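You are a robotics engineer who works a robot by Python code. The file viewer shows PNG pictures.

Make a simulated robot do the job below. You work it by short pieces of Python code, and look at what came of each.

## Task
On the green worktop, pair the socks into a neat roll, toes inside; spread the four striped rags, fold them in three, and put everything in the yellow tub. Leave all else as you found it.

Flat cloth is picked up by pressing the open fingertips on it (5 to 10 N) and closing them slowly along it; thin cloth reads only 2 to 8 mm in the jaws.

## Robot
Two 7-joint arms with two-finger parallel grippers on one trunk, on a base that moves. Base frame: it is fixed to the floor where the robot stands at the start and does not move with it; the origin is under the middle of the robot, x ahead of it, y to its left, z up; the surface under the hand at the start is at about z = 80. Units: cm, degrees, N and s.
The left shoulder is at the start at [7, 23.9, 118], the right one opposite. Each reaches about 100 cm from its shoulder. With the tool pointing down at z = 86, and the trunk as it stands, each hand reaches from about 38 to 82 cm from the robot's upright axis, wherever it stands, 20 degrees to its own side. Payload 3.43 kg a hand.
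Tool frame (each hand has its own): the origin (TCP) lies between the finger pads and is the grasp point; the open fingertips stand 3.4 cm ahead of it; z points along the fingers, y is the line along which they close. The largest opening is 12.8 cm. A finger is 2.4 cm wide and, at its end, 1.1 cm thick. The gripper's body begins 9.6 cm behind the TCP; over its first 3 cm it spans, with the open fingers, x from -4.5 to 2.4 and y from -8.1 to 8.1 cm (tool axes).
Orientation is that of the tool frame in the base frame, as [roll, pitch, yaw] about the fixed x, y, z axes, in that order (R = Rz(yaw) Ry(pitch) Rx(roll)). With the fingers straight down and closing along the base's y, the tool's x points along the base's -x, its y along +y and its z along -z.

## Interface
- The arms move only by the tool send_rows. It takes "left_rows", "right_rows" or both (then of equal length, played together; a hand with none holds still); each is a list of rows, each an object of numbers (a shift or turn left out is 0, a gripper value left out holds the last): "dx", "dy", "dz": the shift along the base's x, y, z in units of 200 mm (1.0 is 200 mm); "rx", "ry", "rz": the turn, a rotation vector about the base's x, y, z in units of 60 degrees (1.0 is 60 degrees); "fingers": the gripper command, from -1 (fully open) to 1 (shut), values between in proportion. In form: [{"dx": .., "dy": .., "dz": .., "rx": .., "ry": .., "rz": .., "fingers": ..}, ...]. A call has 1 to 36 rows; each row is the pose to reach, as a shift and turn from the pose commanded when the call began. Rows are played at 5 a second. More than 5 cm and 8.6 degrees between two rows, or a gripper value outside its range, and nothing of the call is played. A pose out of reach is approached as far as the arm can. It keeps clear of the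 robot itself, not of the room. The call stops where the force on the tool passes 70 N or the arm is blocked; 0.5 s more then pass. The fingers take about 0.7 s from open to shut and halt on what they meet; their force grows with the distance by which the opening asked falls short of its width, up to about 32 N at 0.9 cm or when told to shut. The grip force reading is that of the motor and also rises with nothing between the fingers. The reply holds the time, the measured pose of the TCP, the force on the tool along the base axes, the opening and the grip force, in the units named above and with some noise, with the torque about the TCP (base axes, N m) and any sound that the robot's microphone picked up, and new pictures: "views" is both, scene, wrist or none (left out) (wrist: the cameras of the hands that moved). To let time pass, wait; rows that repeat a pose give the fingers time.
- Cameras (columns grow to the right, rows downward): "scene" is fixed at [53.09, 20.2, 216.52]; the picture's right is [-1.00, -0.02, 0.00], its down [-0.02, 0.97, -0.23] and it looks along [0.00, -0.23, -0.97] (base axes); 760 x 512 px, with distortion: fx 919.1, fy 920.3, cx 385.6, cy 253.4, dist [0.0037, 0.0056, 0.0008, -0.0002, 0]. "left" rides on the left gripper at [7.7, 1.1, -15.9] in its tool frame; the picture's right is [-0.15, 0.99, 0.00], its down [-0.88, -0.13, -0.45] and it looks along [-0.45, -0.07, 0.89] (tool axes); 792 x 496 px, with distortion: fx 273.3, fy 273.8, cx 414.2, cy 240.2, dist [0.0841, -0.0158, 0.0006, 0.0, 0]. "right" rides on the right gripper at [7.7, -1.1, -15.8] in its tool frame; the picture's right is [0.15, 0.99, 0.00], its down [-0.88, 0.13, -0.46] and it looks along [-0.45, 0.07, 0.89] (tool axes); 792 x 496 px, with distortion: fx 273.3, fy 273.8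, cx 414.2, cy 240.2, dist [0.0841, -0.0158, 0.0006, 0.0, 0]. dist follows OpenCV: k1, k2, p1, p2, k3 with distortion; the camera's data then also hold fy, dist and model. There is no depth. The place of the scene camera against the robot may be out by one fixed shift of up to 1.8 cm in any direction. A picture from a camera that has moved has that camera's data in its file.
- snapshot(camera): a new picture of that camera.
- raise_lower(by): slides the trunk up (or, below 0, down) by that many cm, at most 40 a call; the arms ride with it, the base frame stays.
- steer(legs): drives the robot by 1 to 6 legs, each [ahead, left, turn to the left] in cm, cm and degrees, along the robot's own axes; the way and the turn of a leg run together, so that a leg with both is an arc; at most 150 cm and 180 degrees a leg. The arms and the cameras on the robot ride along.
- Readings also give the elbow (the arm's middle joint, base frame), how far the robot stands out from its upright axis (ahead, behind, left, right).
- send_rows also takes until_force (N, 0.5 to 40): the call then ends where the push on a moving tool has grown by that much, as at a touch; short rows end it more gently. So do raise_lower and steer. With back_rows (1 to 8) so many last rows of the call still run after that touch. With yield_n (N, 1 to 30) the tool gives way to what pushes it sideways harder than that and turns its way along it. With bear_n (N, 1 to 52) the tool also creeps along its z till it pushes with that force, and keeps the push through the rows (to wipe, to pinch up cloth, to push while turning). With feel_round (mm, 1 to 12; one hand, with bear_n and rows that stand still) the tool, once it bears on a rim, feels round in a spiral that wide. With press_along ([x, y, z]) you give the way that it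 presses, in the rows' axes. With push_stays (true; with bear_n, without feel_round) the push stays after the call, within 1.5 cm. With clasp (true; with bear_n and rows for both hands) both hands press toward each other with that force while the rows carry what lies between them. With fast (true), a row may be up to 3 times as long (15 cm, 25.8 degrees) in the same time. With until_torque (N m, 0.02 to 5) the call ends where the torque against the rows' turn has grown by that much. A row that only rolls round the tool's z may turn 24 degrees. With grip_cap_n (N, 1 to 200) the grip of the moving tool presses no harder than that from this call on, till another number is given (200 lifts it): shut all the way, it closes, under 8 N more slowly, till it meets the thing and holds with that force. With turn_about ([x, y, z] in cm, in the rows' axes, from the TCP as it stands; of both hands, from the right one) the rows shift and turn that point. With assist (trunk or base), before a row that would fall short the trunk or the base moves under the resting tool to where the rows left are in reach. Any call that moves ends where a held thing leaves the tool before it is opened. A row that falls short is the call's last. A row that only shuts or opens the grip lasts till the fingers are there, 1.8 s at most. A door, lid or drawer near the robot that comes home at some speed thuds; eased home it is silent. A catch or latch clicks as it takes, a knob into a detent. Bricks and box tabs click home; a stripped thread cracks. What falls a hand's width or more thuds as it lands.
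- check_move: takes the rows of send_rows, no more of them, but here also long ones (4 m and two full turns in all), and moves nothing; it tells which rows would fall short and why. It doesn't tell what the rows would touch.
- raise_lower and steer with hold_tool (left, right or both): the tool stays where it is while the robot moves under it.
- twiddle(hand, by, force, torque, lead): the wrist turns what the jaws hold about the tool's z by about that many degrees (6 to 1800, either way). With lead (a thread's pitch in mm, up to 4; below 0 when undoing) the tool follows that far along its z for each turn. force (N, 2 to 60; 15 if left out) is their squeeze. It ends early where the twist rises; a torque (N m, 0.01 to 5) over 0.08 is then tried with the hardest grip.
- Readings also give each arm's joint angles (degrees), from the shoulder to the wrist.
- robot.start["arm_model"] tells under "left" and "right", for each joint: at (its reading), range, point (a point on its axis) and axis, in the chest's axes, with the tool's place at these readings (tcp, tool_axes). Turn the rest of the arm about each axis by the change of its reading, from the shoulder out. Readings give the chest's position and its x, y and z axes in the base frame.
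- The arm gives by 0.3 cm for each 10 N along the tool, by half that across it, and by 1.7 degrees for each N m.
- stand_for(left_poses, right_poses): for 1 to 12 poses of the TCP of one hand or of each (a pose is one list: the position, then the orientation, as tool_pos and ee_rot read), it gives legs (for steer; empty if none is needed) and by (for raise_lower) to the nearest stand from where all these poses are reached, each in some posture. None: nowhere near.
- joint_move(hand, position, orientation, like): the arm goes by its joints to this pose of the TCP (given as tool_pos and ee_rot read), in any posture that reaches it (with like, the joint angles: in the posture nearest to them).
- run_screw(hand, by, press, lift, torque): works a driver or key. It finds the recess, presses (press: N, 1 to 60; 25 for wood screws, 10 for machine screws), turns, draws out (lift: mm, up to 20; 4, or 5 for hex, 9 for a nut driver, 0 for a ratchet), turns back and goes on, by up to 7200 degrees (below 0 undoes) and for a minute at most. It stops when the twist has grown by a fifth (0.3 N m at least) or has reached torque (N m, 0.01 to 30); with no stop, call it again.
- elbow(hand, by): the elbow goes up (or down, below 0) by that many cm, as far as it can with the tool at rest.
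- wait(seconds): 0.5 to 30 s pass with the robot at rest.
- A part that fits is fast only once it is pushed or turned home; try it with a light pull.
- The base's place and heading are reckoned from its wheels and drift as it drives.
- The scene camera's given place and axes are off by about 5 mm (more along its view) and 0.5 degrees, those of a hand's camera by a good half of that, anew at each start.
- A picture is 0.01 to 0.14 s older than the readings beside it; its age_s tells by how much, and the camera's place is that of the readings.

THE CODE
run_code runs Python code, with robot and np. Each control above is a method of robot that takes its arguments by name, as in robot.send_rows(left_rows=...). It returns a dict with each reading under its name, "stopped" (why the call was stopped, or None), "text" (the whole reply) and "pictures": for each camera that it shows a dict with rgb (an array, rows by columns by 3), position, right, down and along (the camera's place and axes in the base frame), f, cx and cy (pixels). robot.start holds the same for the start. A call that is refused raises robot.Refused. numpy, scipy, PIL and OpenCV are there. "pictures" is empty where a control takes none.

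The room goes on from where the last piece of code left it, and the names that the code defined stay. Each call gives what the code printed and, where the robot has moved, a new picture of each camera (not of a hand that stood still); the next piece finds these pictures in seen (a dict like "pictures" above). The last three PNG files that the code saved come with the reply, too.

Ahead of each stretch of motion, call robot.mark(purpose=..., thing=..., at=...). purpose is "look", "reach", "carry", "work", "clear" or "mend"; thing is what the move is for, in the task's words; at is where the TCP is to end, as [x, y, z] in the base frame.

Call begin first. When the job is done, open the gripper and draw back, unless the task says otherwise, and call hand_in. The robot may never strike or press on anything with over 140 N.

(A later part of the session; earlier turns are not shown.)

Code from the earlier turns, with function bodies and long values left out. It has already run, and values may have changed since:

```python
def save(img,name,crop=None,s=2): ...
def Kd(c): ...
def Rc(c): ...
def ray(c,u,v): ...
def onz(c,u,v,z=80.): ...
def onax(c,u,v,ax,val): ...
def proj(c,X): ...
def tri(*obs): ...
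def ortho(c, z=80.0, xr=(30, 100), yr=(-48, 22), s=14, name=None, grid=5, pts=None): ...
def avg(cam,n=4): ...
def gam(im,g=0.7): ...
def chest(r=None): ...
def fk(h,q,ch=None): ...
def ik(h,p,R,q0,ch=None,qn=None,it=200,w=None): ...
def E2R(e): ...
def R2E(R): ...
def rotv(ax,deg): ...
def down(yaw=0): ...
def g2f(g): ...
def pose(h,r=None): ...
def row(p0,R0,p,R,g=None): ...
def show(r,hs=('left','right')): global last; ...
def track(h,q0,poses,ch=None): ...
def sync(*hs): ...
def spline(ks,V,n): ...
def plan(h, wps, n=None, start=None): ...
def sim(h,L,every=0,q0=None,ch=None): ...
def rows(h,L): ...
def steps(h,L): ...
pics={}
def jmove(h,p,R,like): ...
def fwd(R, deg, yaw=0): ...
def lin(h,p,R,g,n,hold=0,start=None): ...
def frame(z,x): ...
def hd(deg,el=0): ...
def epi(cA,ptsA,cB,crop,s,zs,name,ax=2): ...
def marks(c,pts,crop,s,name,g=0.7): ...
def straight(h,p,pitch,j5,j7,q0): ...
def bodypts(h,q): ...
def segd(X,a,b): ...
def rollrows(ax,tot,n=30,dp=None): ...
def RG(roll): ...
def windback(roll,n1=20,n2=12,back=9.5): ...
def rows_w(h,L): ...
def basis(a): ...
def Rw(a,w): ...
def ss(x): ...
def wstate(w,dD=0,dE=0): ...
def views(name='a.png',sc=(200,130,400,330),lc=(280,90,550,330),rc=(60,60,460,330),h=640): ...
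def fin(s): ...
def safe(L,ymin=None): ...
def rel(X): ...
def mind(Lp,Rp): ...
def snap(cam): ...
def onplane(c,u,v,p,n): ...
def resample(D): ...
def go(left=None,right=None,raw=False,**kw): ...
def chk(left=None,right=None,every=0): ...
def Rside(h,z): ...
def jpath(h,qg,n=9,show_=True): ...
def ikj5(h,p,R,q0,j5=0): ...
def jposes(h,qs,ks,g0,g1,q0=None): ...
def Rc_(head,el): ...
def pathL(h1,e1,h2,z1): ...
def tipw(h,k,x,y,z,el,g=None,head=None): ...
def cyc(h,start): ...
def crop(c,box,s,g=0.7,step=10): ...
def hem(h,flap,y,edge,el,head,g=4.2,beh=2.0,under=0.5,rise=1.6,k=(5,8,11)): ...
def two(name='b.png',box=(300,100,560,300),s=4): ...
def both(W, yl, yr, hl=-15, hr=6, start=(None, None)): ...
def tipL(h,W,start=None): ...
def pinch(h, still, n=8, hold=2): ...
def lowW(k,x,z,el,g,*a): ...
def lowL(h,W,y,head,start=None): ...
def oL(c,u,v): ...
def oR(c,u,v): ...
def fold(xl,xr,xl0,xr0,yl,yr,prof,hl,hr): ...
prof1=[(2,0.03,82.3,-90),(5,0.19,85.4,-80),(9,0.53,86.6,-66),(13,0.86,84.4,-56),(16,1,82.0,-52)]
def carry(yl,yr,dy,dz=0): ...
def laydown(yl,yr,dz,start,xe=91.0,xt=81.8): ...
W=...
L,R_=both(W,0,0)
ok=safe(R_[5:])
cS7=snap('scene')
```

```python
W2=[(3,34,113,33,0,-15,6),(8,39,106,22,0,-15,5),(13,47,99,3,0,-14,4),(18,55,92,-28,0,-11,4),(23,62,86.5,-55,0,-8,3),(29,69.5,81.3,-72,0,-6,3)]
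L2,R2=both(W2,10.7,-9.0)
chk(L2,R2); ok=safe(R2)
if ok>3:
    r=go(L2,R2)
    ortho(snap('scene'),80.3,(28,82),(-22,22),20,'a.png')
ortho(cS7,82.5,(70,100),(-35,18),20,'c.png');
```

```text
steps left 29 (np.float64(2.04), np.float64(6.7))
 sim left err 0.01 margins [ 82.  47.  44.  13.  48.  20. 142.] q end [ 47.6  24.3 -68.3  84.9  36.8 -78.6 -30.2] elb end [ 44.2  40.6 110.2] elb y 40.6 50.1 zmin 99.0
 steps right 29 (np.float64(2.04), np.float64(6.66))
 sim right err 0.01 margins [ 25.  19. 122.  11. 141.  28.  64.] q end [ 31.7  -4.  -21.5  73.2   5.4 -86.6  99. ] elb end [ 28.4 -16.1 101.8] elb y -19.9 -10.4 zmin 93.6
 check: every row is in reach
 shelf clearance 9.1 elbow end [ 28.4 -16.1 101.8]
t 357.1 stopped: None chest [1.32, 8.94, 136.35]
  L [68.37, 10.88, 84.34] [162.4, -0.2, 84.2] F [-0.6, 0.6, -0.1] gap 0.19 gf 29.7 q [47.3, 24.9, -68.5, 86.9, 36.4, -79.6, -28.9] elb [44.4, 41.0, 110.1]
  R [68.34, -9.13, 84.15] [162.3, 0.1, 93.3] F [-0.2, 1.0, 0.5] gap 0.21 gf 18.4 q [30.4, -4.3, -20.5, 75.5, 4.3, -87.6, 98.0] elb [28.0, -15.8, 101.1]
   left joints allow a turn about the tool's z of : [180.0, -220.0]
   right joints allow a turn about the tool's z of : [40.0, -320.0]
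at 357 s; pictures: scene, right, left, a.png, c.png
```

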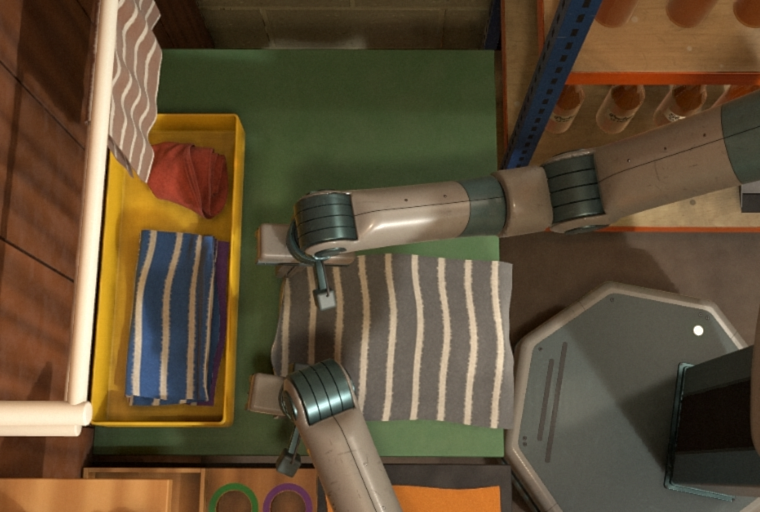

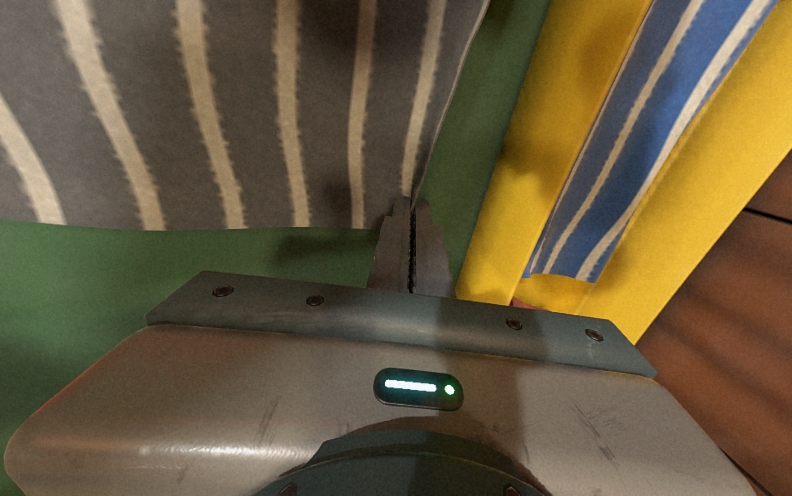

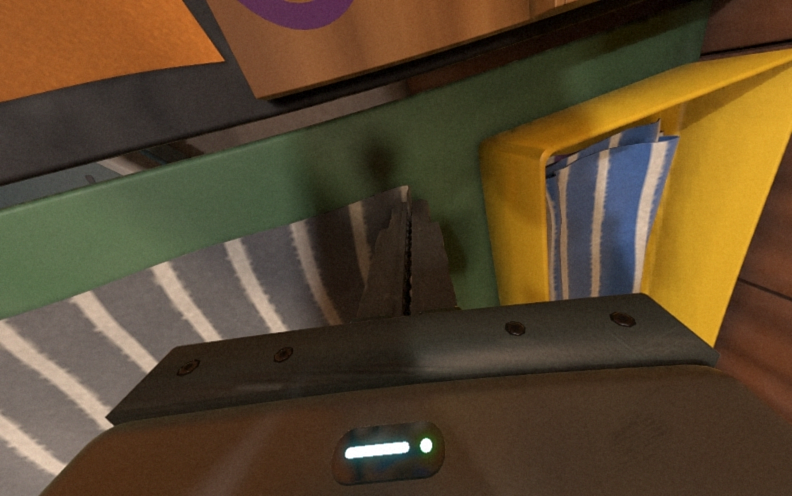

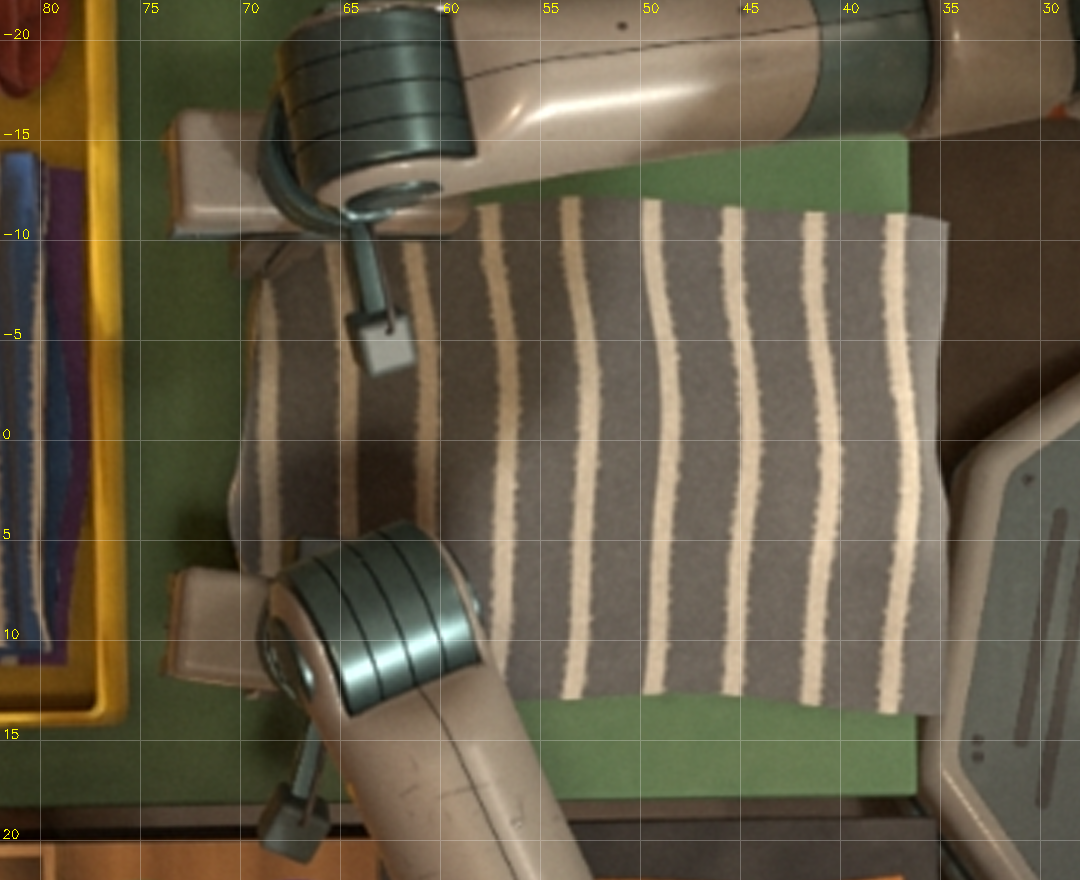

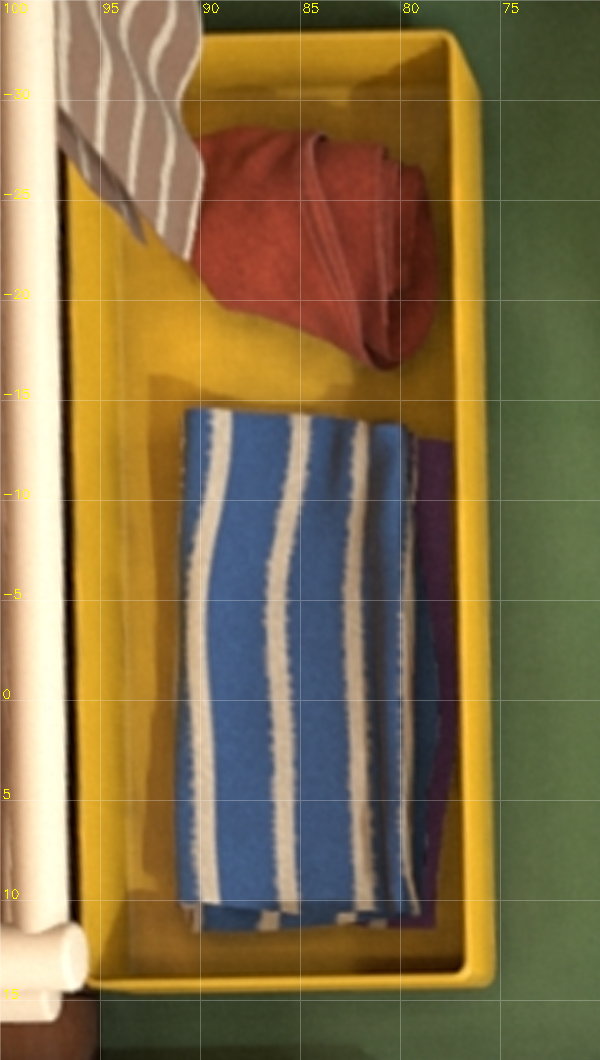

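```python
robot.mark(purpose='clear',thing='grey striped rag',at=[71.2,11.2,87.4])
L,R_=both([(3,71.2,81.7,-76,3.4,-6,3,10.7,-9.0),(5,71.8,82.5,-82,3.6,-5,3,10.8,-9.0),(8,71.3,84.0,-89,3.8,-4,2,11.3,-9.1)],0,0)
chk(L,R_)
r=go(L,R_)
ortho(snap('scene'),80.3,(28,82),(-22,22),20,'a.png')
two(box=(300,100,540,300),s=4)
```

```text
steps left 8 (np.float64(0.77), np.float64(3.24))
 sim left err 0 margins [114.  42.  79.  60. 109.  27. 130.] q end [ 55.2  19.  -64.6  68.   54.6 -87.6 -41.8] elb end [ 48.1  36.2 113.9] elb y 36.2 40.5 zmin 110.4
 steps right 8 (np.float64(0.77), np.float64(3.19))
 sim right err 0 margins [ 98.  14. 127.  47. 157.  19.  74.] q end [ 47.4  -8.8 -17.9  49.3   7.3 -95.9  97.3] elb end [ 37.4 -14.2 110.2] elb y -15.6 -14.2 zmin 102.0
 check: every row is in reach
t 359.5 stopped: None chest [1.4, 8.92, 136.35]
  L [71.11, 11.35, 87.15] [179.2, 0.0, 86.0] F [-0.4, 0.1, 0.1] gap 3.8 gf 0.1 q [54.7, 19.6, -64.3, 69.9, 54.2, -88.2, -40.9] elb [47.9, 36.7, 113.6]
  R [71.16, -9.25, 87.0] [179.4, 0.1, 92.2] F [0.1, -0.5, -0.5] gap 3.7 gf 0.1 q [46.5, -8.7, -17.8, 51.3, 6.8, -97.0, 97.0] elb [37.0, -14.3, 109.6]
   left joints allow a turn about the tool's z of : [130.0, -260.0]
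   right joints allow a turn about the tool's z of : [80.0, -290.0]
at 359 s; pictures: scene, right, left, a.png, b.png
```

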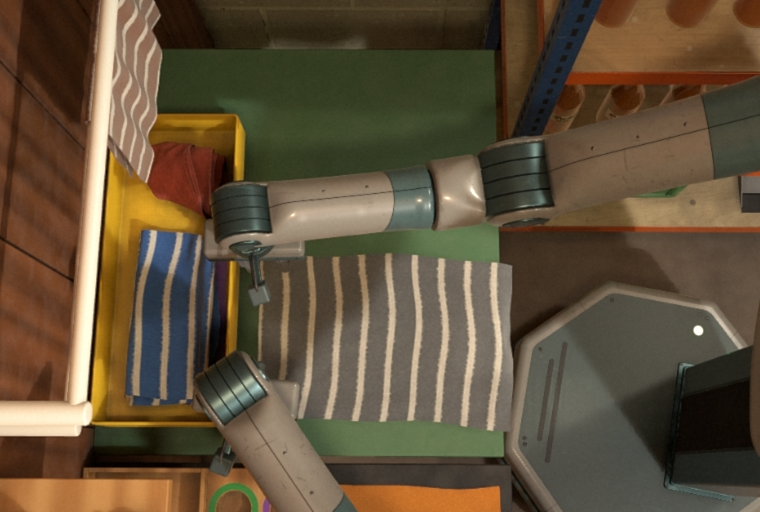

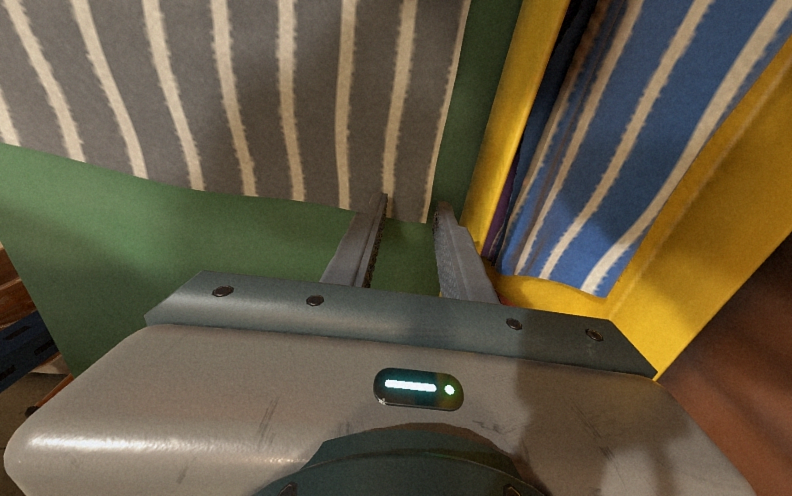

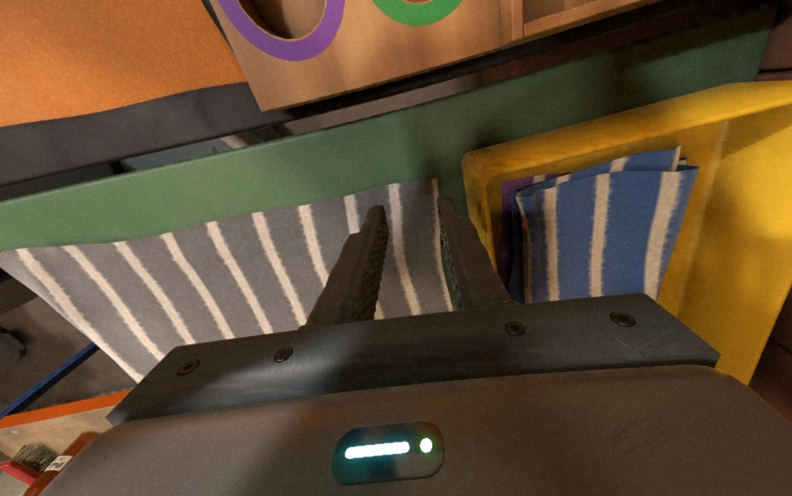

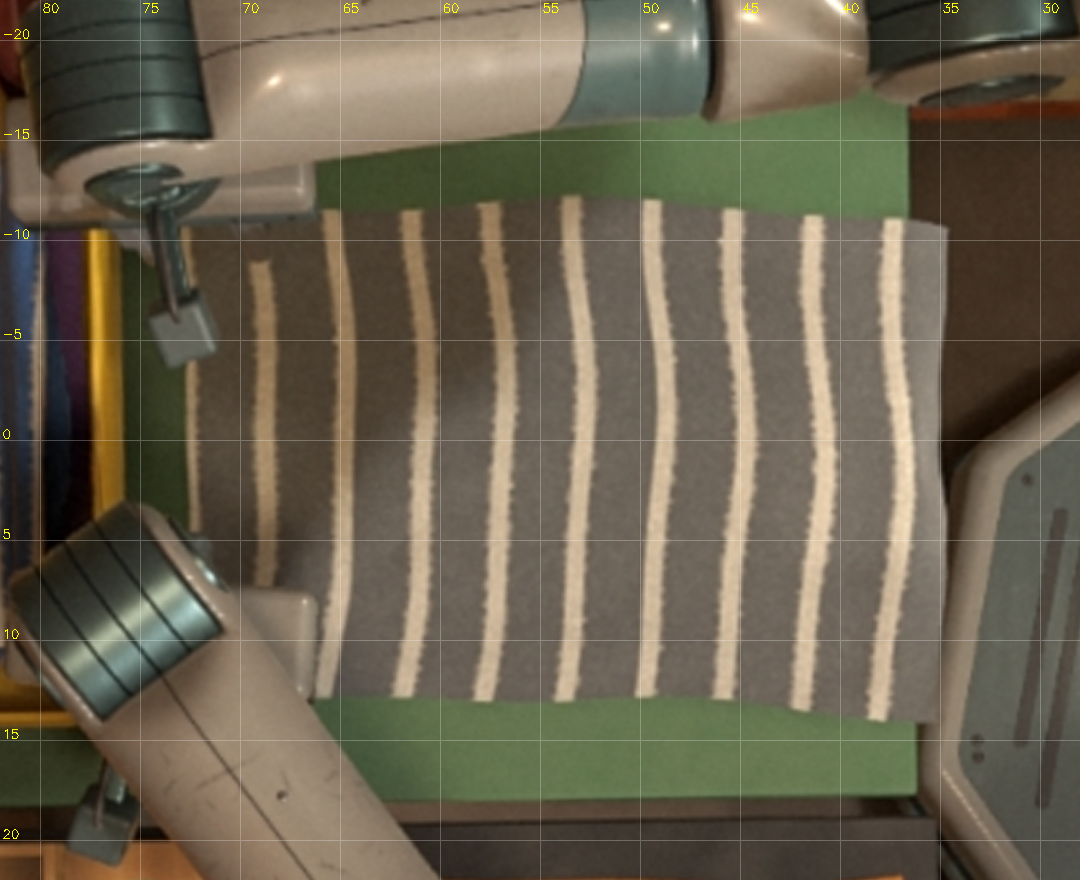

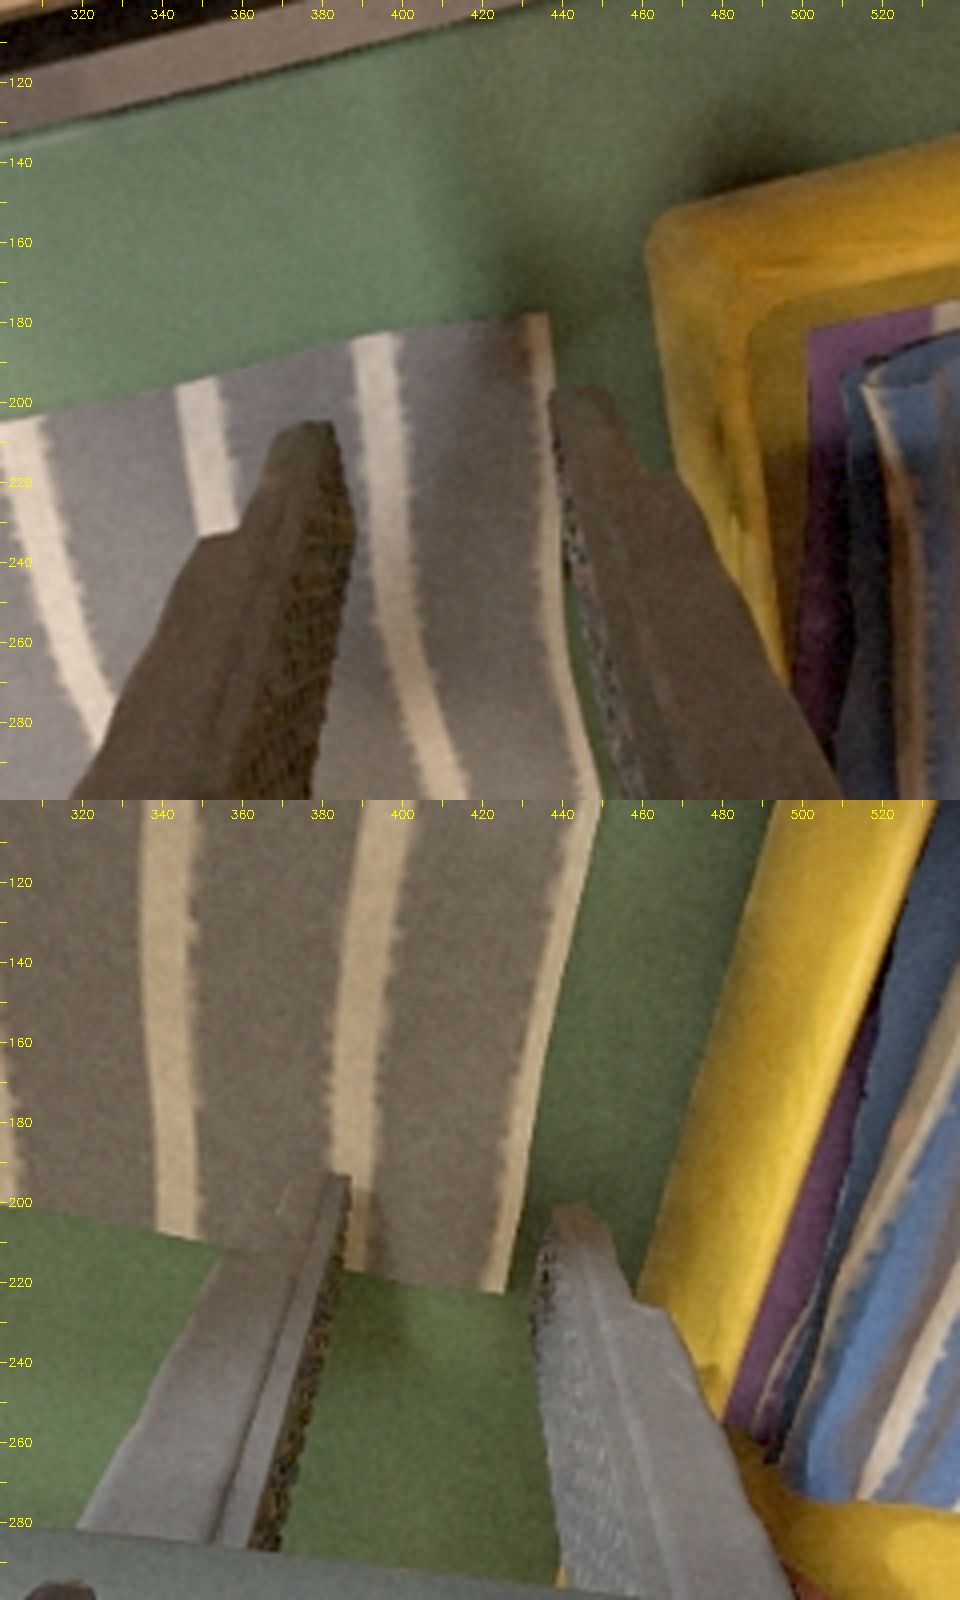

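```python
a=pics['left']; b=pics['right']
pl_=onz(a,436+2,177.5+1,80.3); pl2=onz(a,438+2,198+1,80.3); pr_=onz(b,425.5+5,222.5+3.3,80.3); pr2=onz(b,429+5,200+3.3,80.3); print(pl_.round(2),pl2.round(2),pr_.round(2),pr2.round(2))
xl=min(pl2[0]+0.2,73.65)-1.95; xr=pr2[0]+0.45-1.95
L=tipL('left',[(4,xl,pl_[1]-1.9,80.75,-91.5,3.9,-6)]); R_=tipL('right',[(4,xr,pr_[1]+1.9,80.75,-91.5,3.9,3)])
chk(L,R_)
robot.mark(purpose='reach',thing='grey striped rag',at=L[-1][0].round(1).tolist())
r=go(L,R_)
r=go([L[-1]]*2+pinch('left',-1),[R_[-1]]*2+pinch('right',-1),bear_n=8)
two(box=(300,120,540,280),s=4)
```

```text
[73.61 12.86 80.3 ] [73.47 11.07 80.3 ] [ 73.09 -11.25  80.3 ] [72.93 -9.12 80.3 ]
 steps left 4 (np.float64(1.06), np.float64(1.02))
 sim left err 0 margins [115.  39.  82.  57. 109.  28. 124.] q end [ 54.9  15.7 -65.   58.9  55.3 -84.8 -48.3] elb end [ 48.1  33.7 113.4] elb y 33.7 35.8 zmin 113.4
 steps right 4 (np.float64(1.04), np.float64(0.86))
 sim right err 0 margins [114.  13. 129.  35. 156.  20.  75.] q end [ 50.7  -9.9 -17.4  37.    7.5 -89.5  95.2] elb end [ 38.9 -13.7 112.2] elb y -14.1 -13.7 zmin 110.4
 check: every row is in reach
t 360.9 stopped: None chest [1.42, 8.91, 136.35]
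  L [71.75, 11.01, 83.92] [-178.1, 0.0, 84.0] F [0.2, -0.3, 0.8] gap 3.8 gf 0.0 q [54.6, 16.2, -64.8, 60.3, 55.2, -85.4, -47.7] elb [47.9, 34.1, 113.2]
  R [71.44, -9.5, 83.73] [-178.3, 0.1, 93.1] F [-0.2, -0.4, 0.2] gap 4.01 gf 0.1 q [49.3, -9.6, -17.4, 39.7, 7.1, -90.8, 95.2] elb [38.3, -13.9, 111.3]
   left joints allow a turn about the tool's z of : [130.0, -260.0]
   right joints allow a turn about the tool's z of : [80.0, -280.0]
t 363.4 stopped: None chest [1.26, 8.94, 136.36]
  L [69.88, 11.12, 83.56] [-178.4, 0.0, 83.9] F [1.4, -1.2, 7.4] gap 0.25 gf 32.1 q [52.8, 17.8, -64.9, 65.2, 54.4, -86.0, -45.0] elb [47.2, 35.4, 112.3]
  R [69.66, -9.52, 83.55] [-178.4, 0.4, 93.2] F [2.0, 1.1, 8.1] gap 0.89 gf 28.4 q [45.4, -8.7, -17.8, 47.2, 6.5, -94.3, 95.7] elb [36.5, -14.2, 109.0]
   left_mean force : [1.73, -0.63, 8.25]
   right_mean force : [1.75, 0.45, 7.37]
   left joints allow a turn about the tool's z of : [130.0, -260.0]
   right joints allow a turn about the tool's z of : [80.0, -290.0]
at 363 s; pictures: scene, right, left, b.png
```

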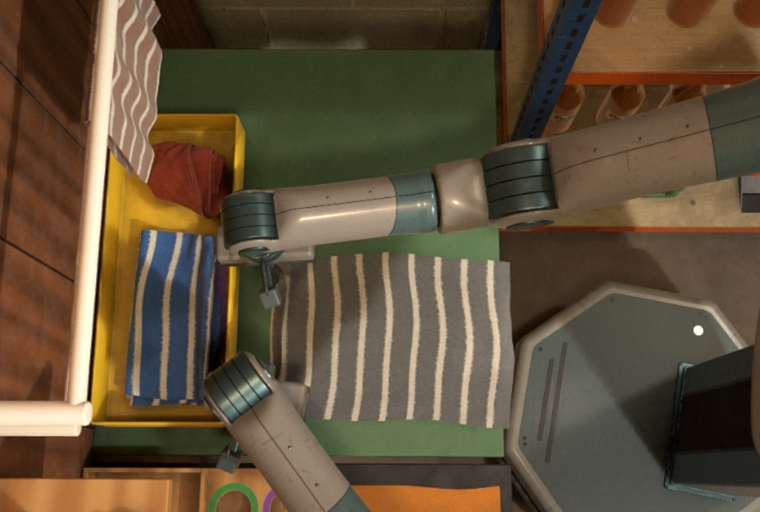

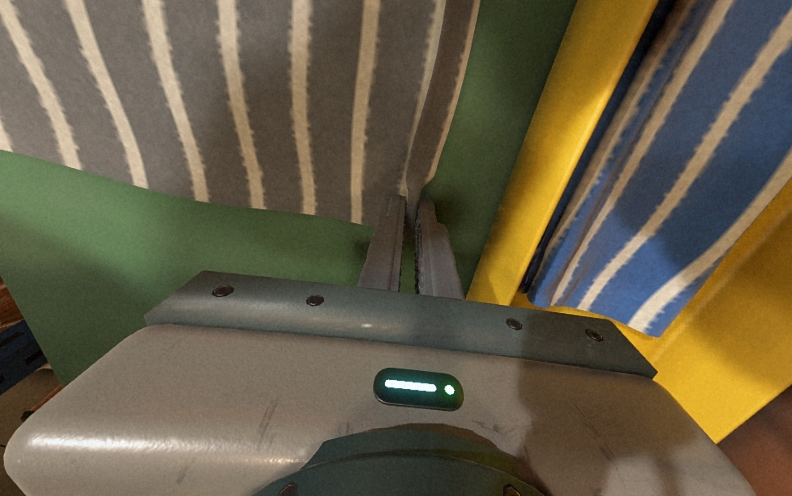

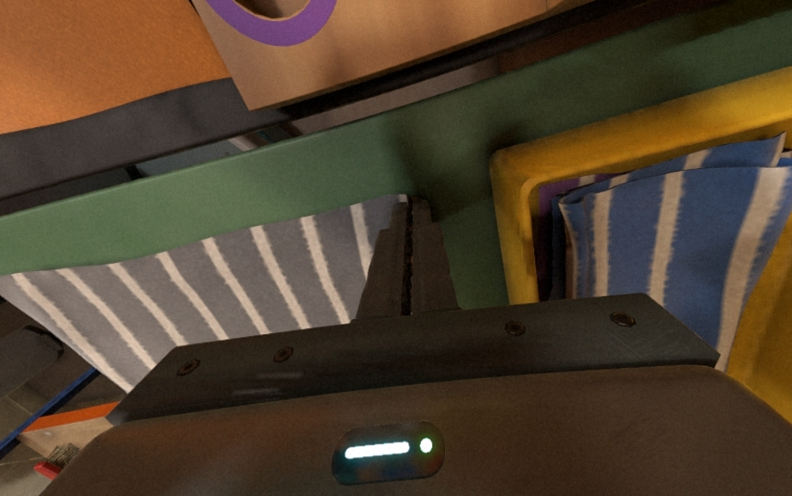

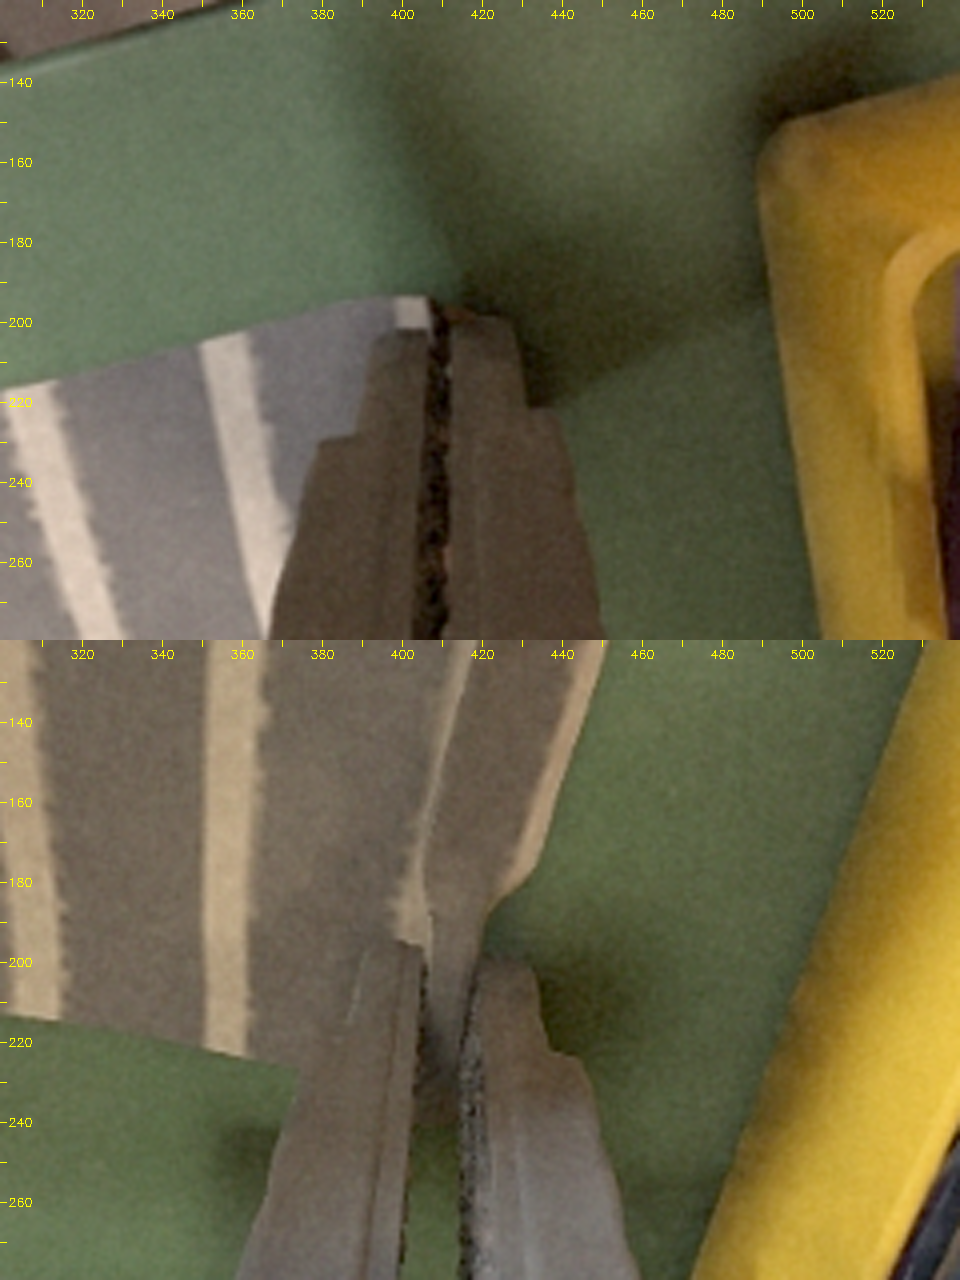

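```python
L,R_=fold(51.5,51.0,69.8,69.55,11.0,-9.65,prof1,(-6,-8),(3,3))
chk(L,R_); ok=safe(R_)
if ok>3:
    robot.mark(purpose='work',thing='grey striped rag',at=L[-1][0].round(1).tolist())
    r=go(L,R_)
    ortho(snap('scene'),80.5,(28,82),(-22,22),20,'a.png')
    two(box=(300,100,540,280),s=4)
```

```text
steps left 16 (np.float64(1.89), np.float64(3.84))
 sim left err 0 margins [ 97.  41.  66.  23. 110.  24. 127.] q end [ 31.3  31.6 -81.5 120.6  -2.3 -89.8  -5.5] elb end [ 35.2  47.1 104.1] elb y 35.6 47.1 zmin 104.1
 steps right 16 (np.float64(1.91), np.float64(3.83))
 sim right err 0.01 margins [ 62.  14. 124.  26. 157.  13.  70.] q end [ -3.8   5.6 -23.3 117.9  -3.7 -75.  101.5] elb end [  3.1 -18.7  93.5] elb y -18.7 -14.3 zmin 93.5
 check: every row is in reach
 shelf clearance 10.3 elbow end [  3.1 -18.7  93.5]
t 367.6 stopped: None chest [1.07, 8.95, 136.36]
  L [49.25, 11.33, 84.38] [142.3, 0.0, 82.2] F [-0.3, -0.2, -0.5] gap 0.25 gf 32.4 q [30.4, 31.4, -81.0, 120.8, -2.9, -90.2, -5.8] elb [34.8, 47.1, 103.7]
  R [48.68, -9.8, 84.27] [142.2, 0.0, 93.3] F [0.6, 1.9, -0.6] gap 0.84 gf 26.6 q [-4.6, 5.5, -23.0, 118.2, -3.6, -74.6, 100.8] elb [2.5, -18.6, 93.5]
   left joints allow a turn about the tool's z of : [230.0, -190.0]
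   right joints allow a turn about the tool's z of : [40.0, -360.0]
at 368 s; pictures: scene, right, left, a.png, b.png
```

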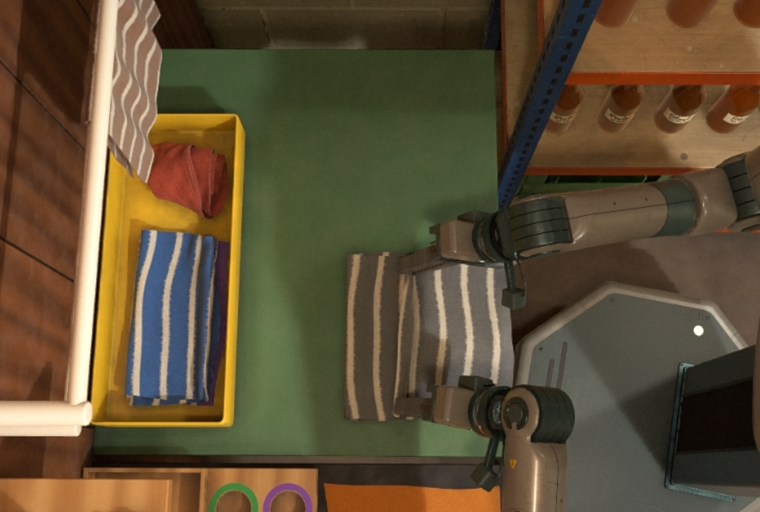

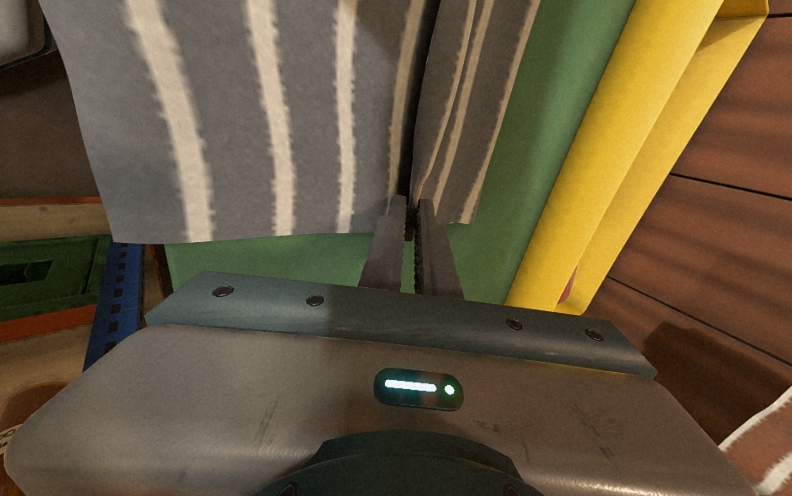

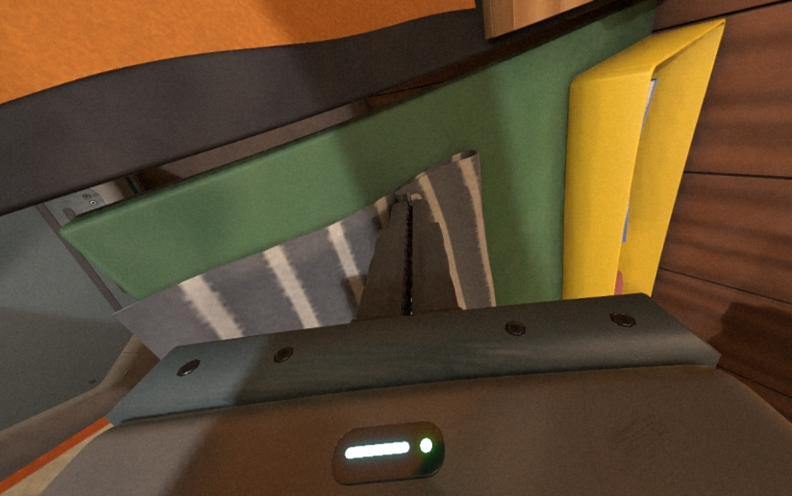

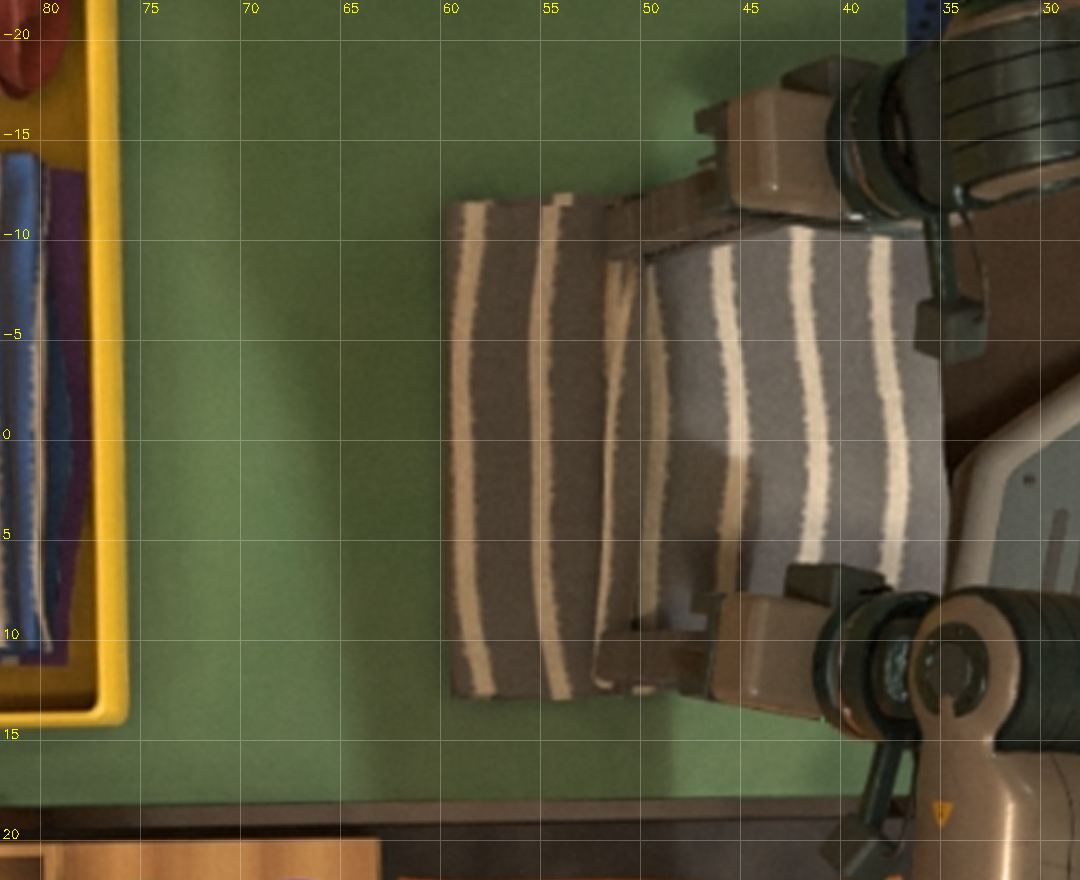

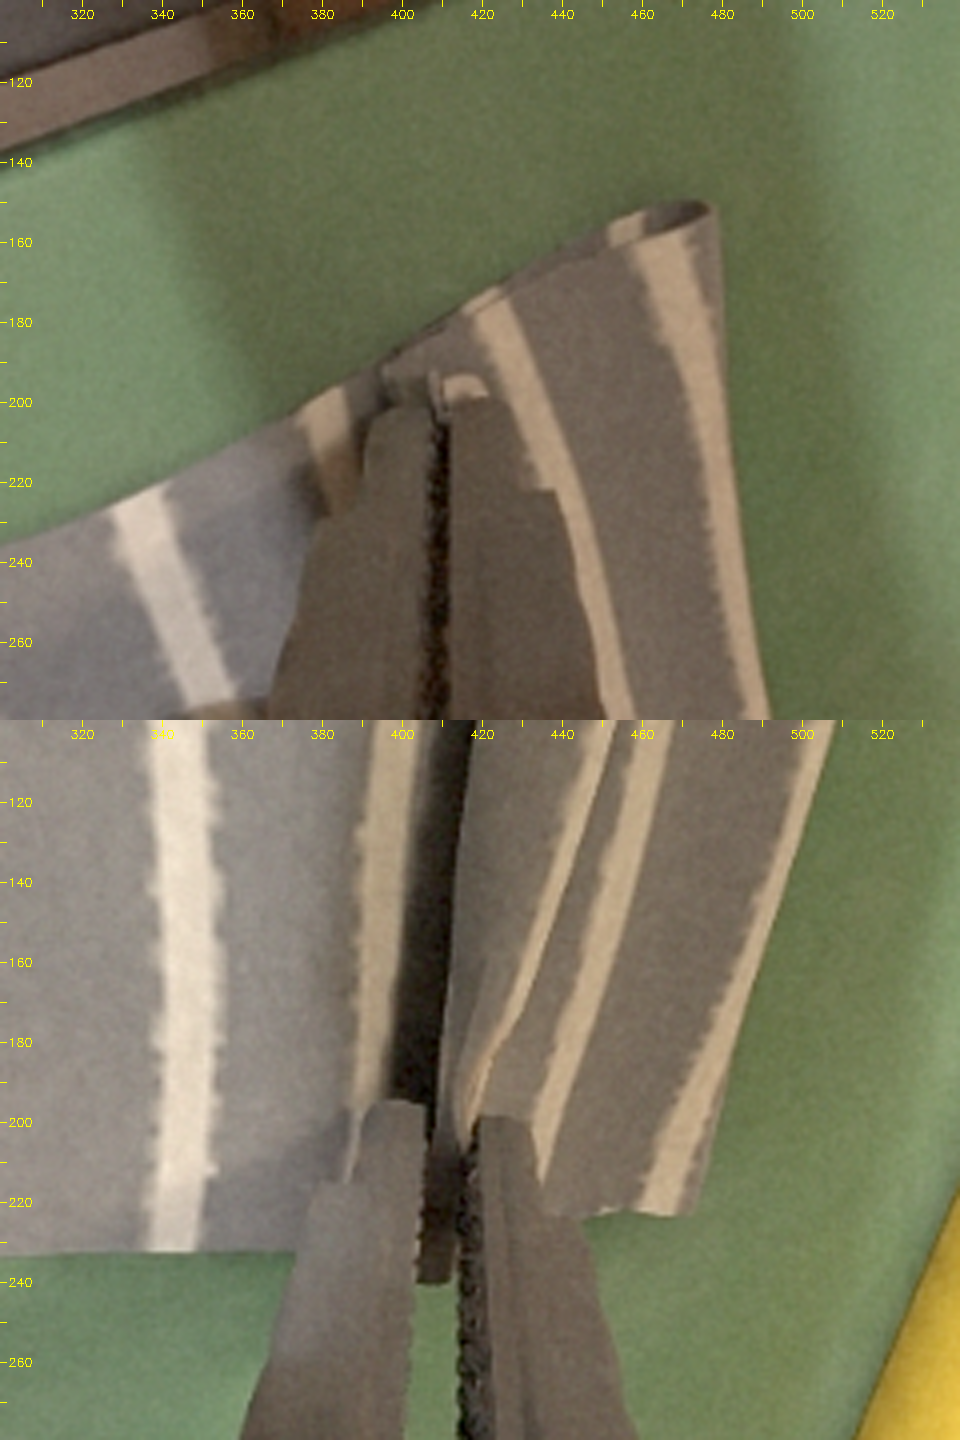

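```python
L=tipL('left',[(3,52.7,11.0,83.4,-52,0,-8),(6,53.6,11.0,82.3,-52,0,-8)])
R_=tipL('right',[(3,51.9,-9.65,83.4,-52,0,3),(6,52.5,-9.65,82.3,-52,0,3)])
r=go(L,R_)
ortho(snap('scene'),80.5,(28,82),(-22,22),20,'a.png')
two(box=(300,100,540,280),s=4)
```

```text
t 369.4 stopped: None chest [1.1, 8.95, 136.36]
  L [51.34, 11.37, 84.68] [142.2, 0.0, 82.2] F [-0.4, 0.1, 0.3] gap 0.25 gf 31.5 q [31.8, 31.7, -79.6, 119.2, -0.8, -88.5, -6.9] elb [35.6, 47.1, 104.3]
  R [50.18, -9.81, 84.59] [142.2, 0.0, 93.3] F [1.1, 2.1, -1.4] gap 0.84 gf 27.3 q [-2.7, 4.8, -22.5, 116.8, -3.1, -75.1, 100.2] elb [4.0, -18.3, 93.49]
   left joints allow a turn about the tool's z of : [220.0, -190.0]
   right joints allow a turn about the tool's z of : [30.0, -360.0]
at 369 s; pictures: scene, right, left, a.png, b.png
```

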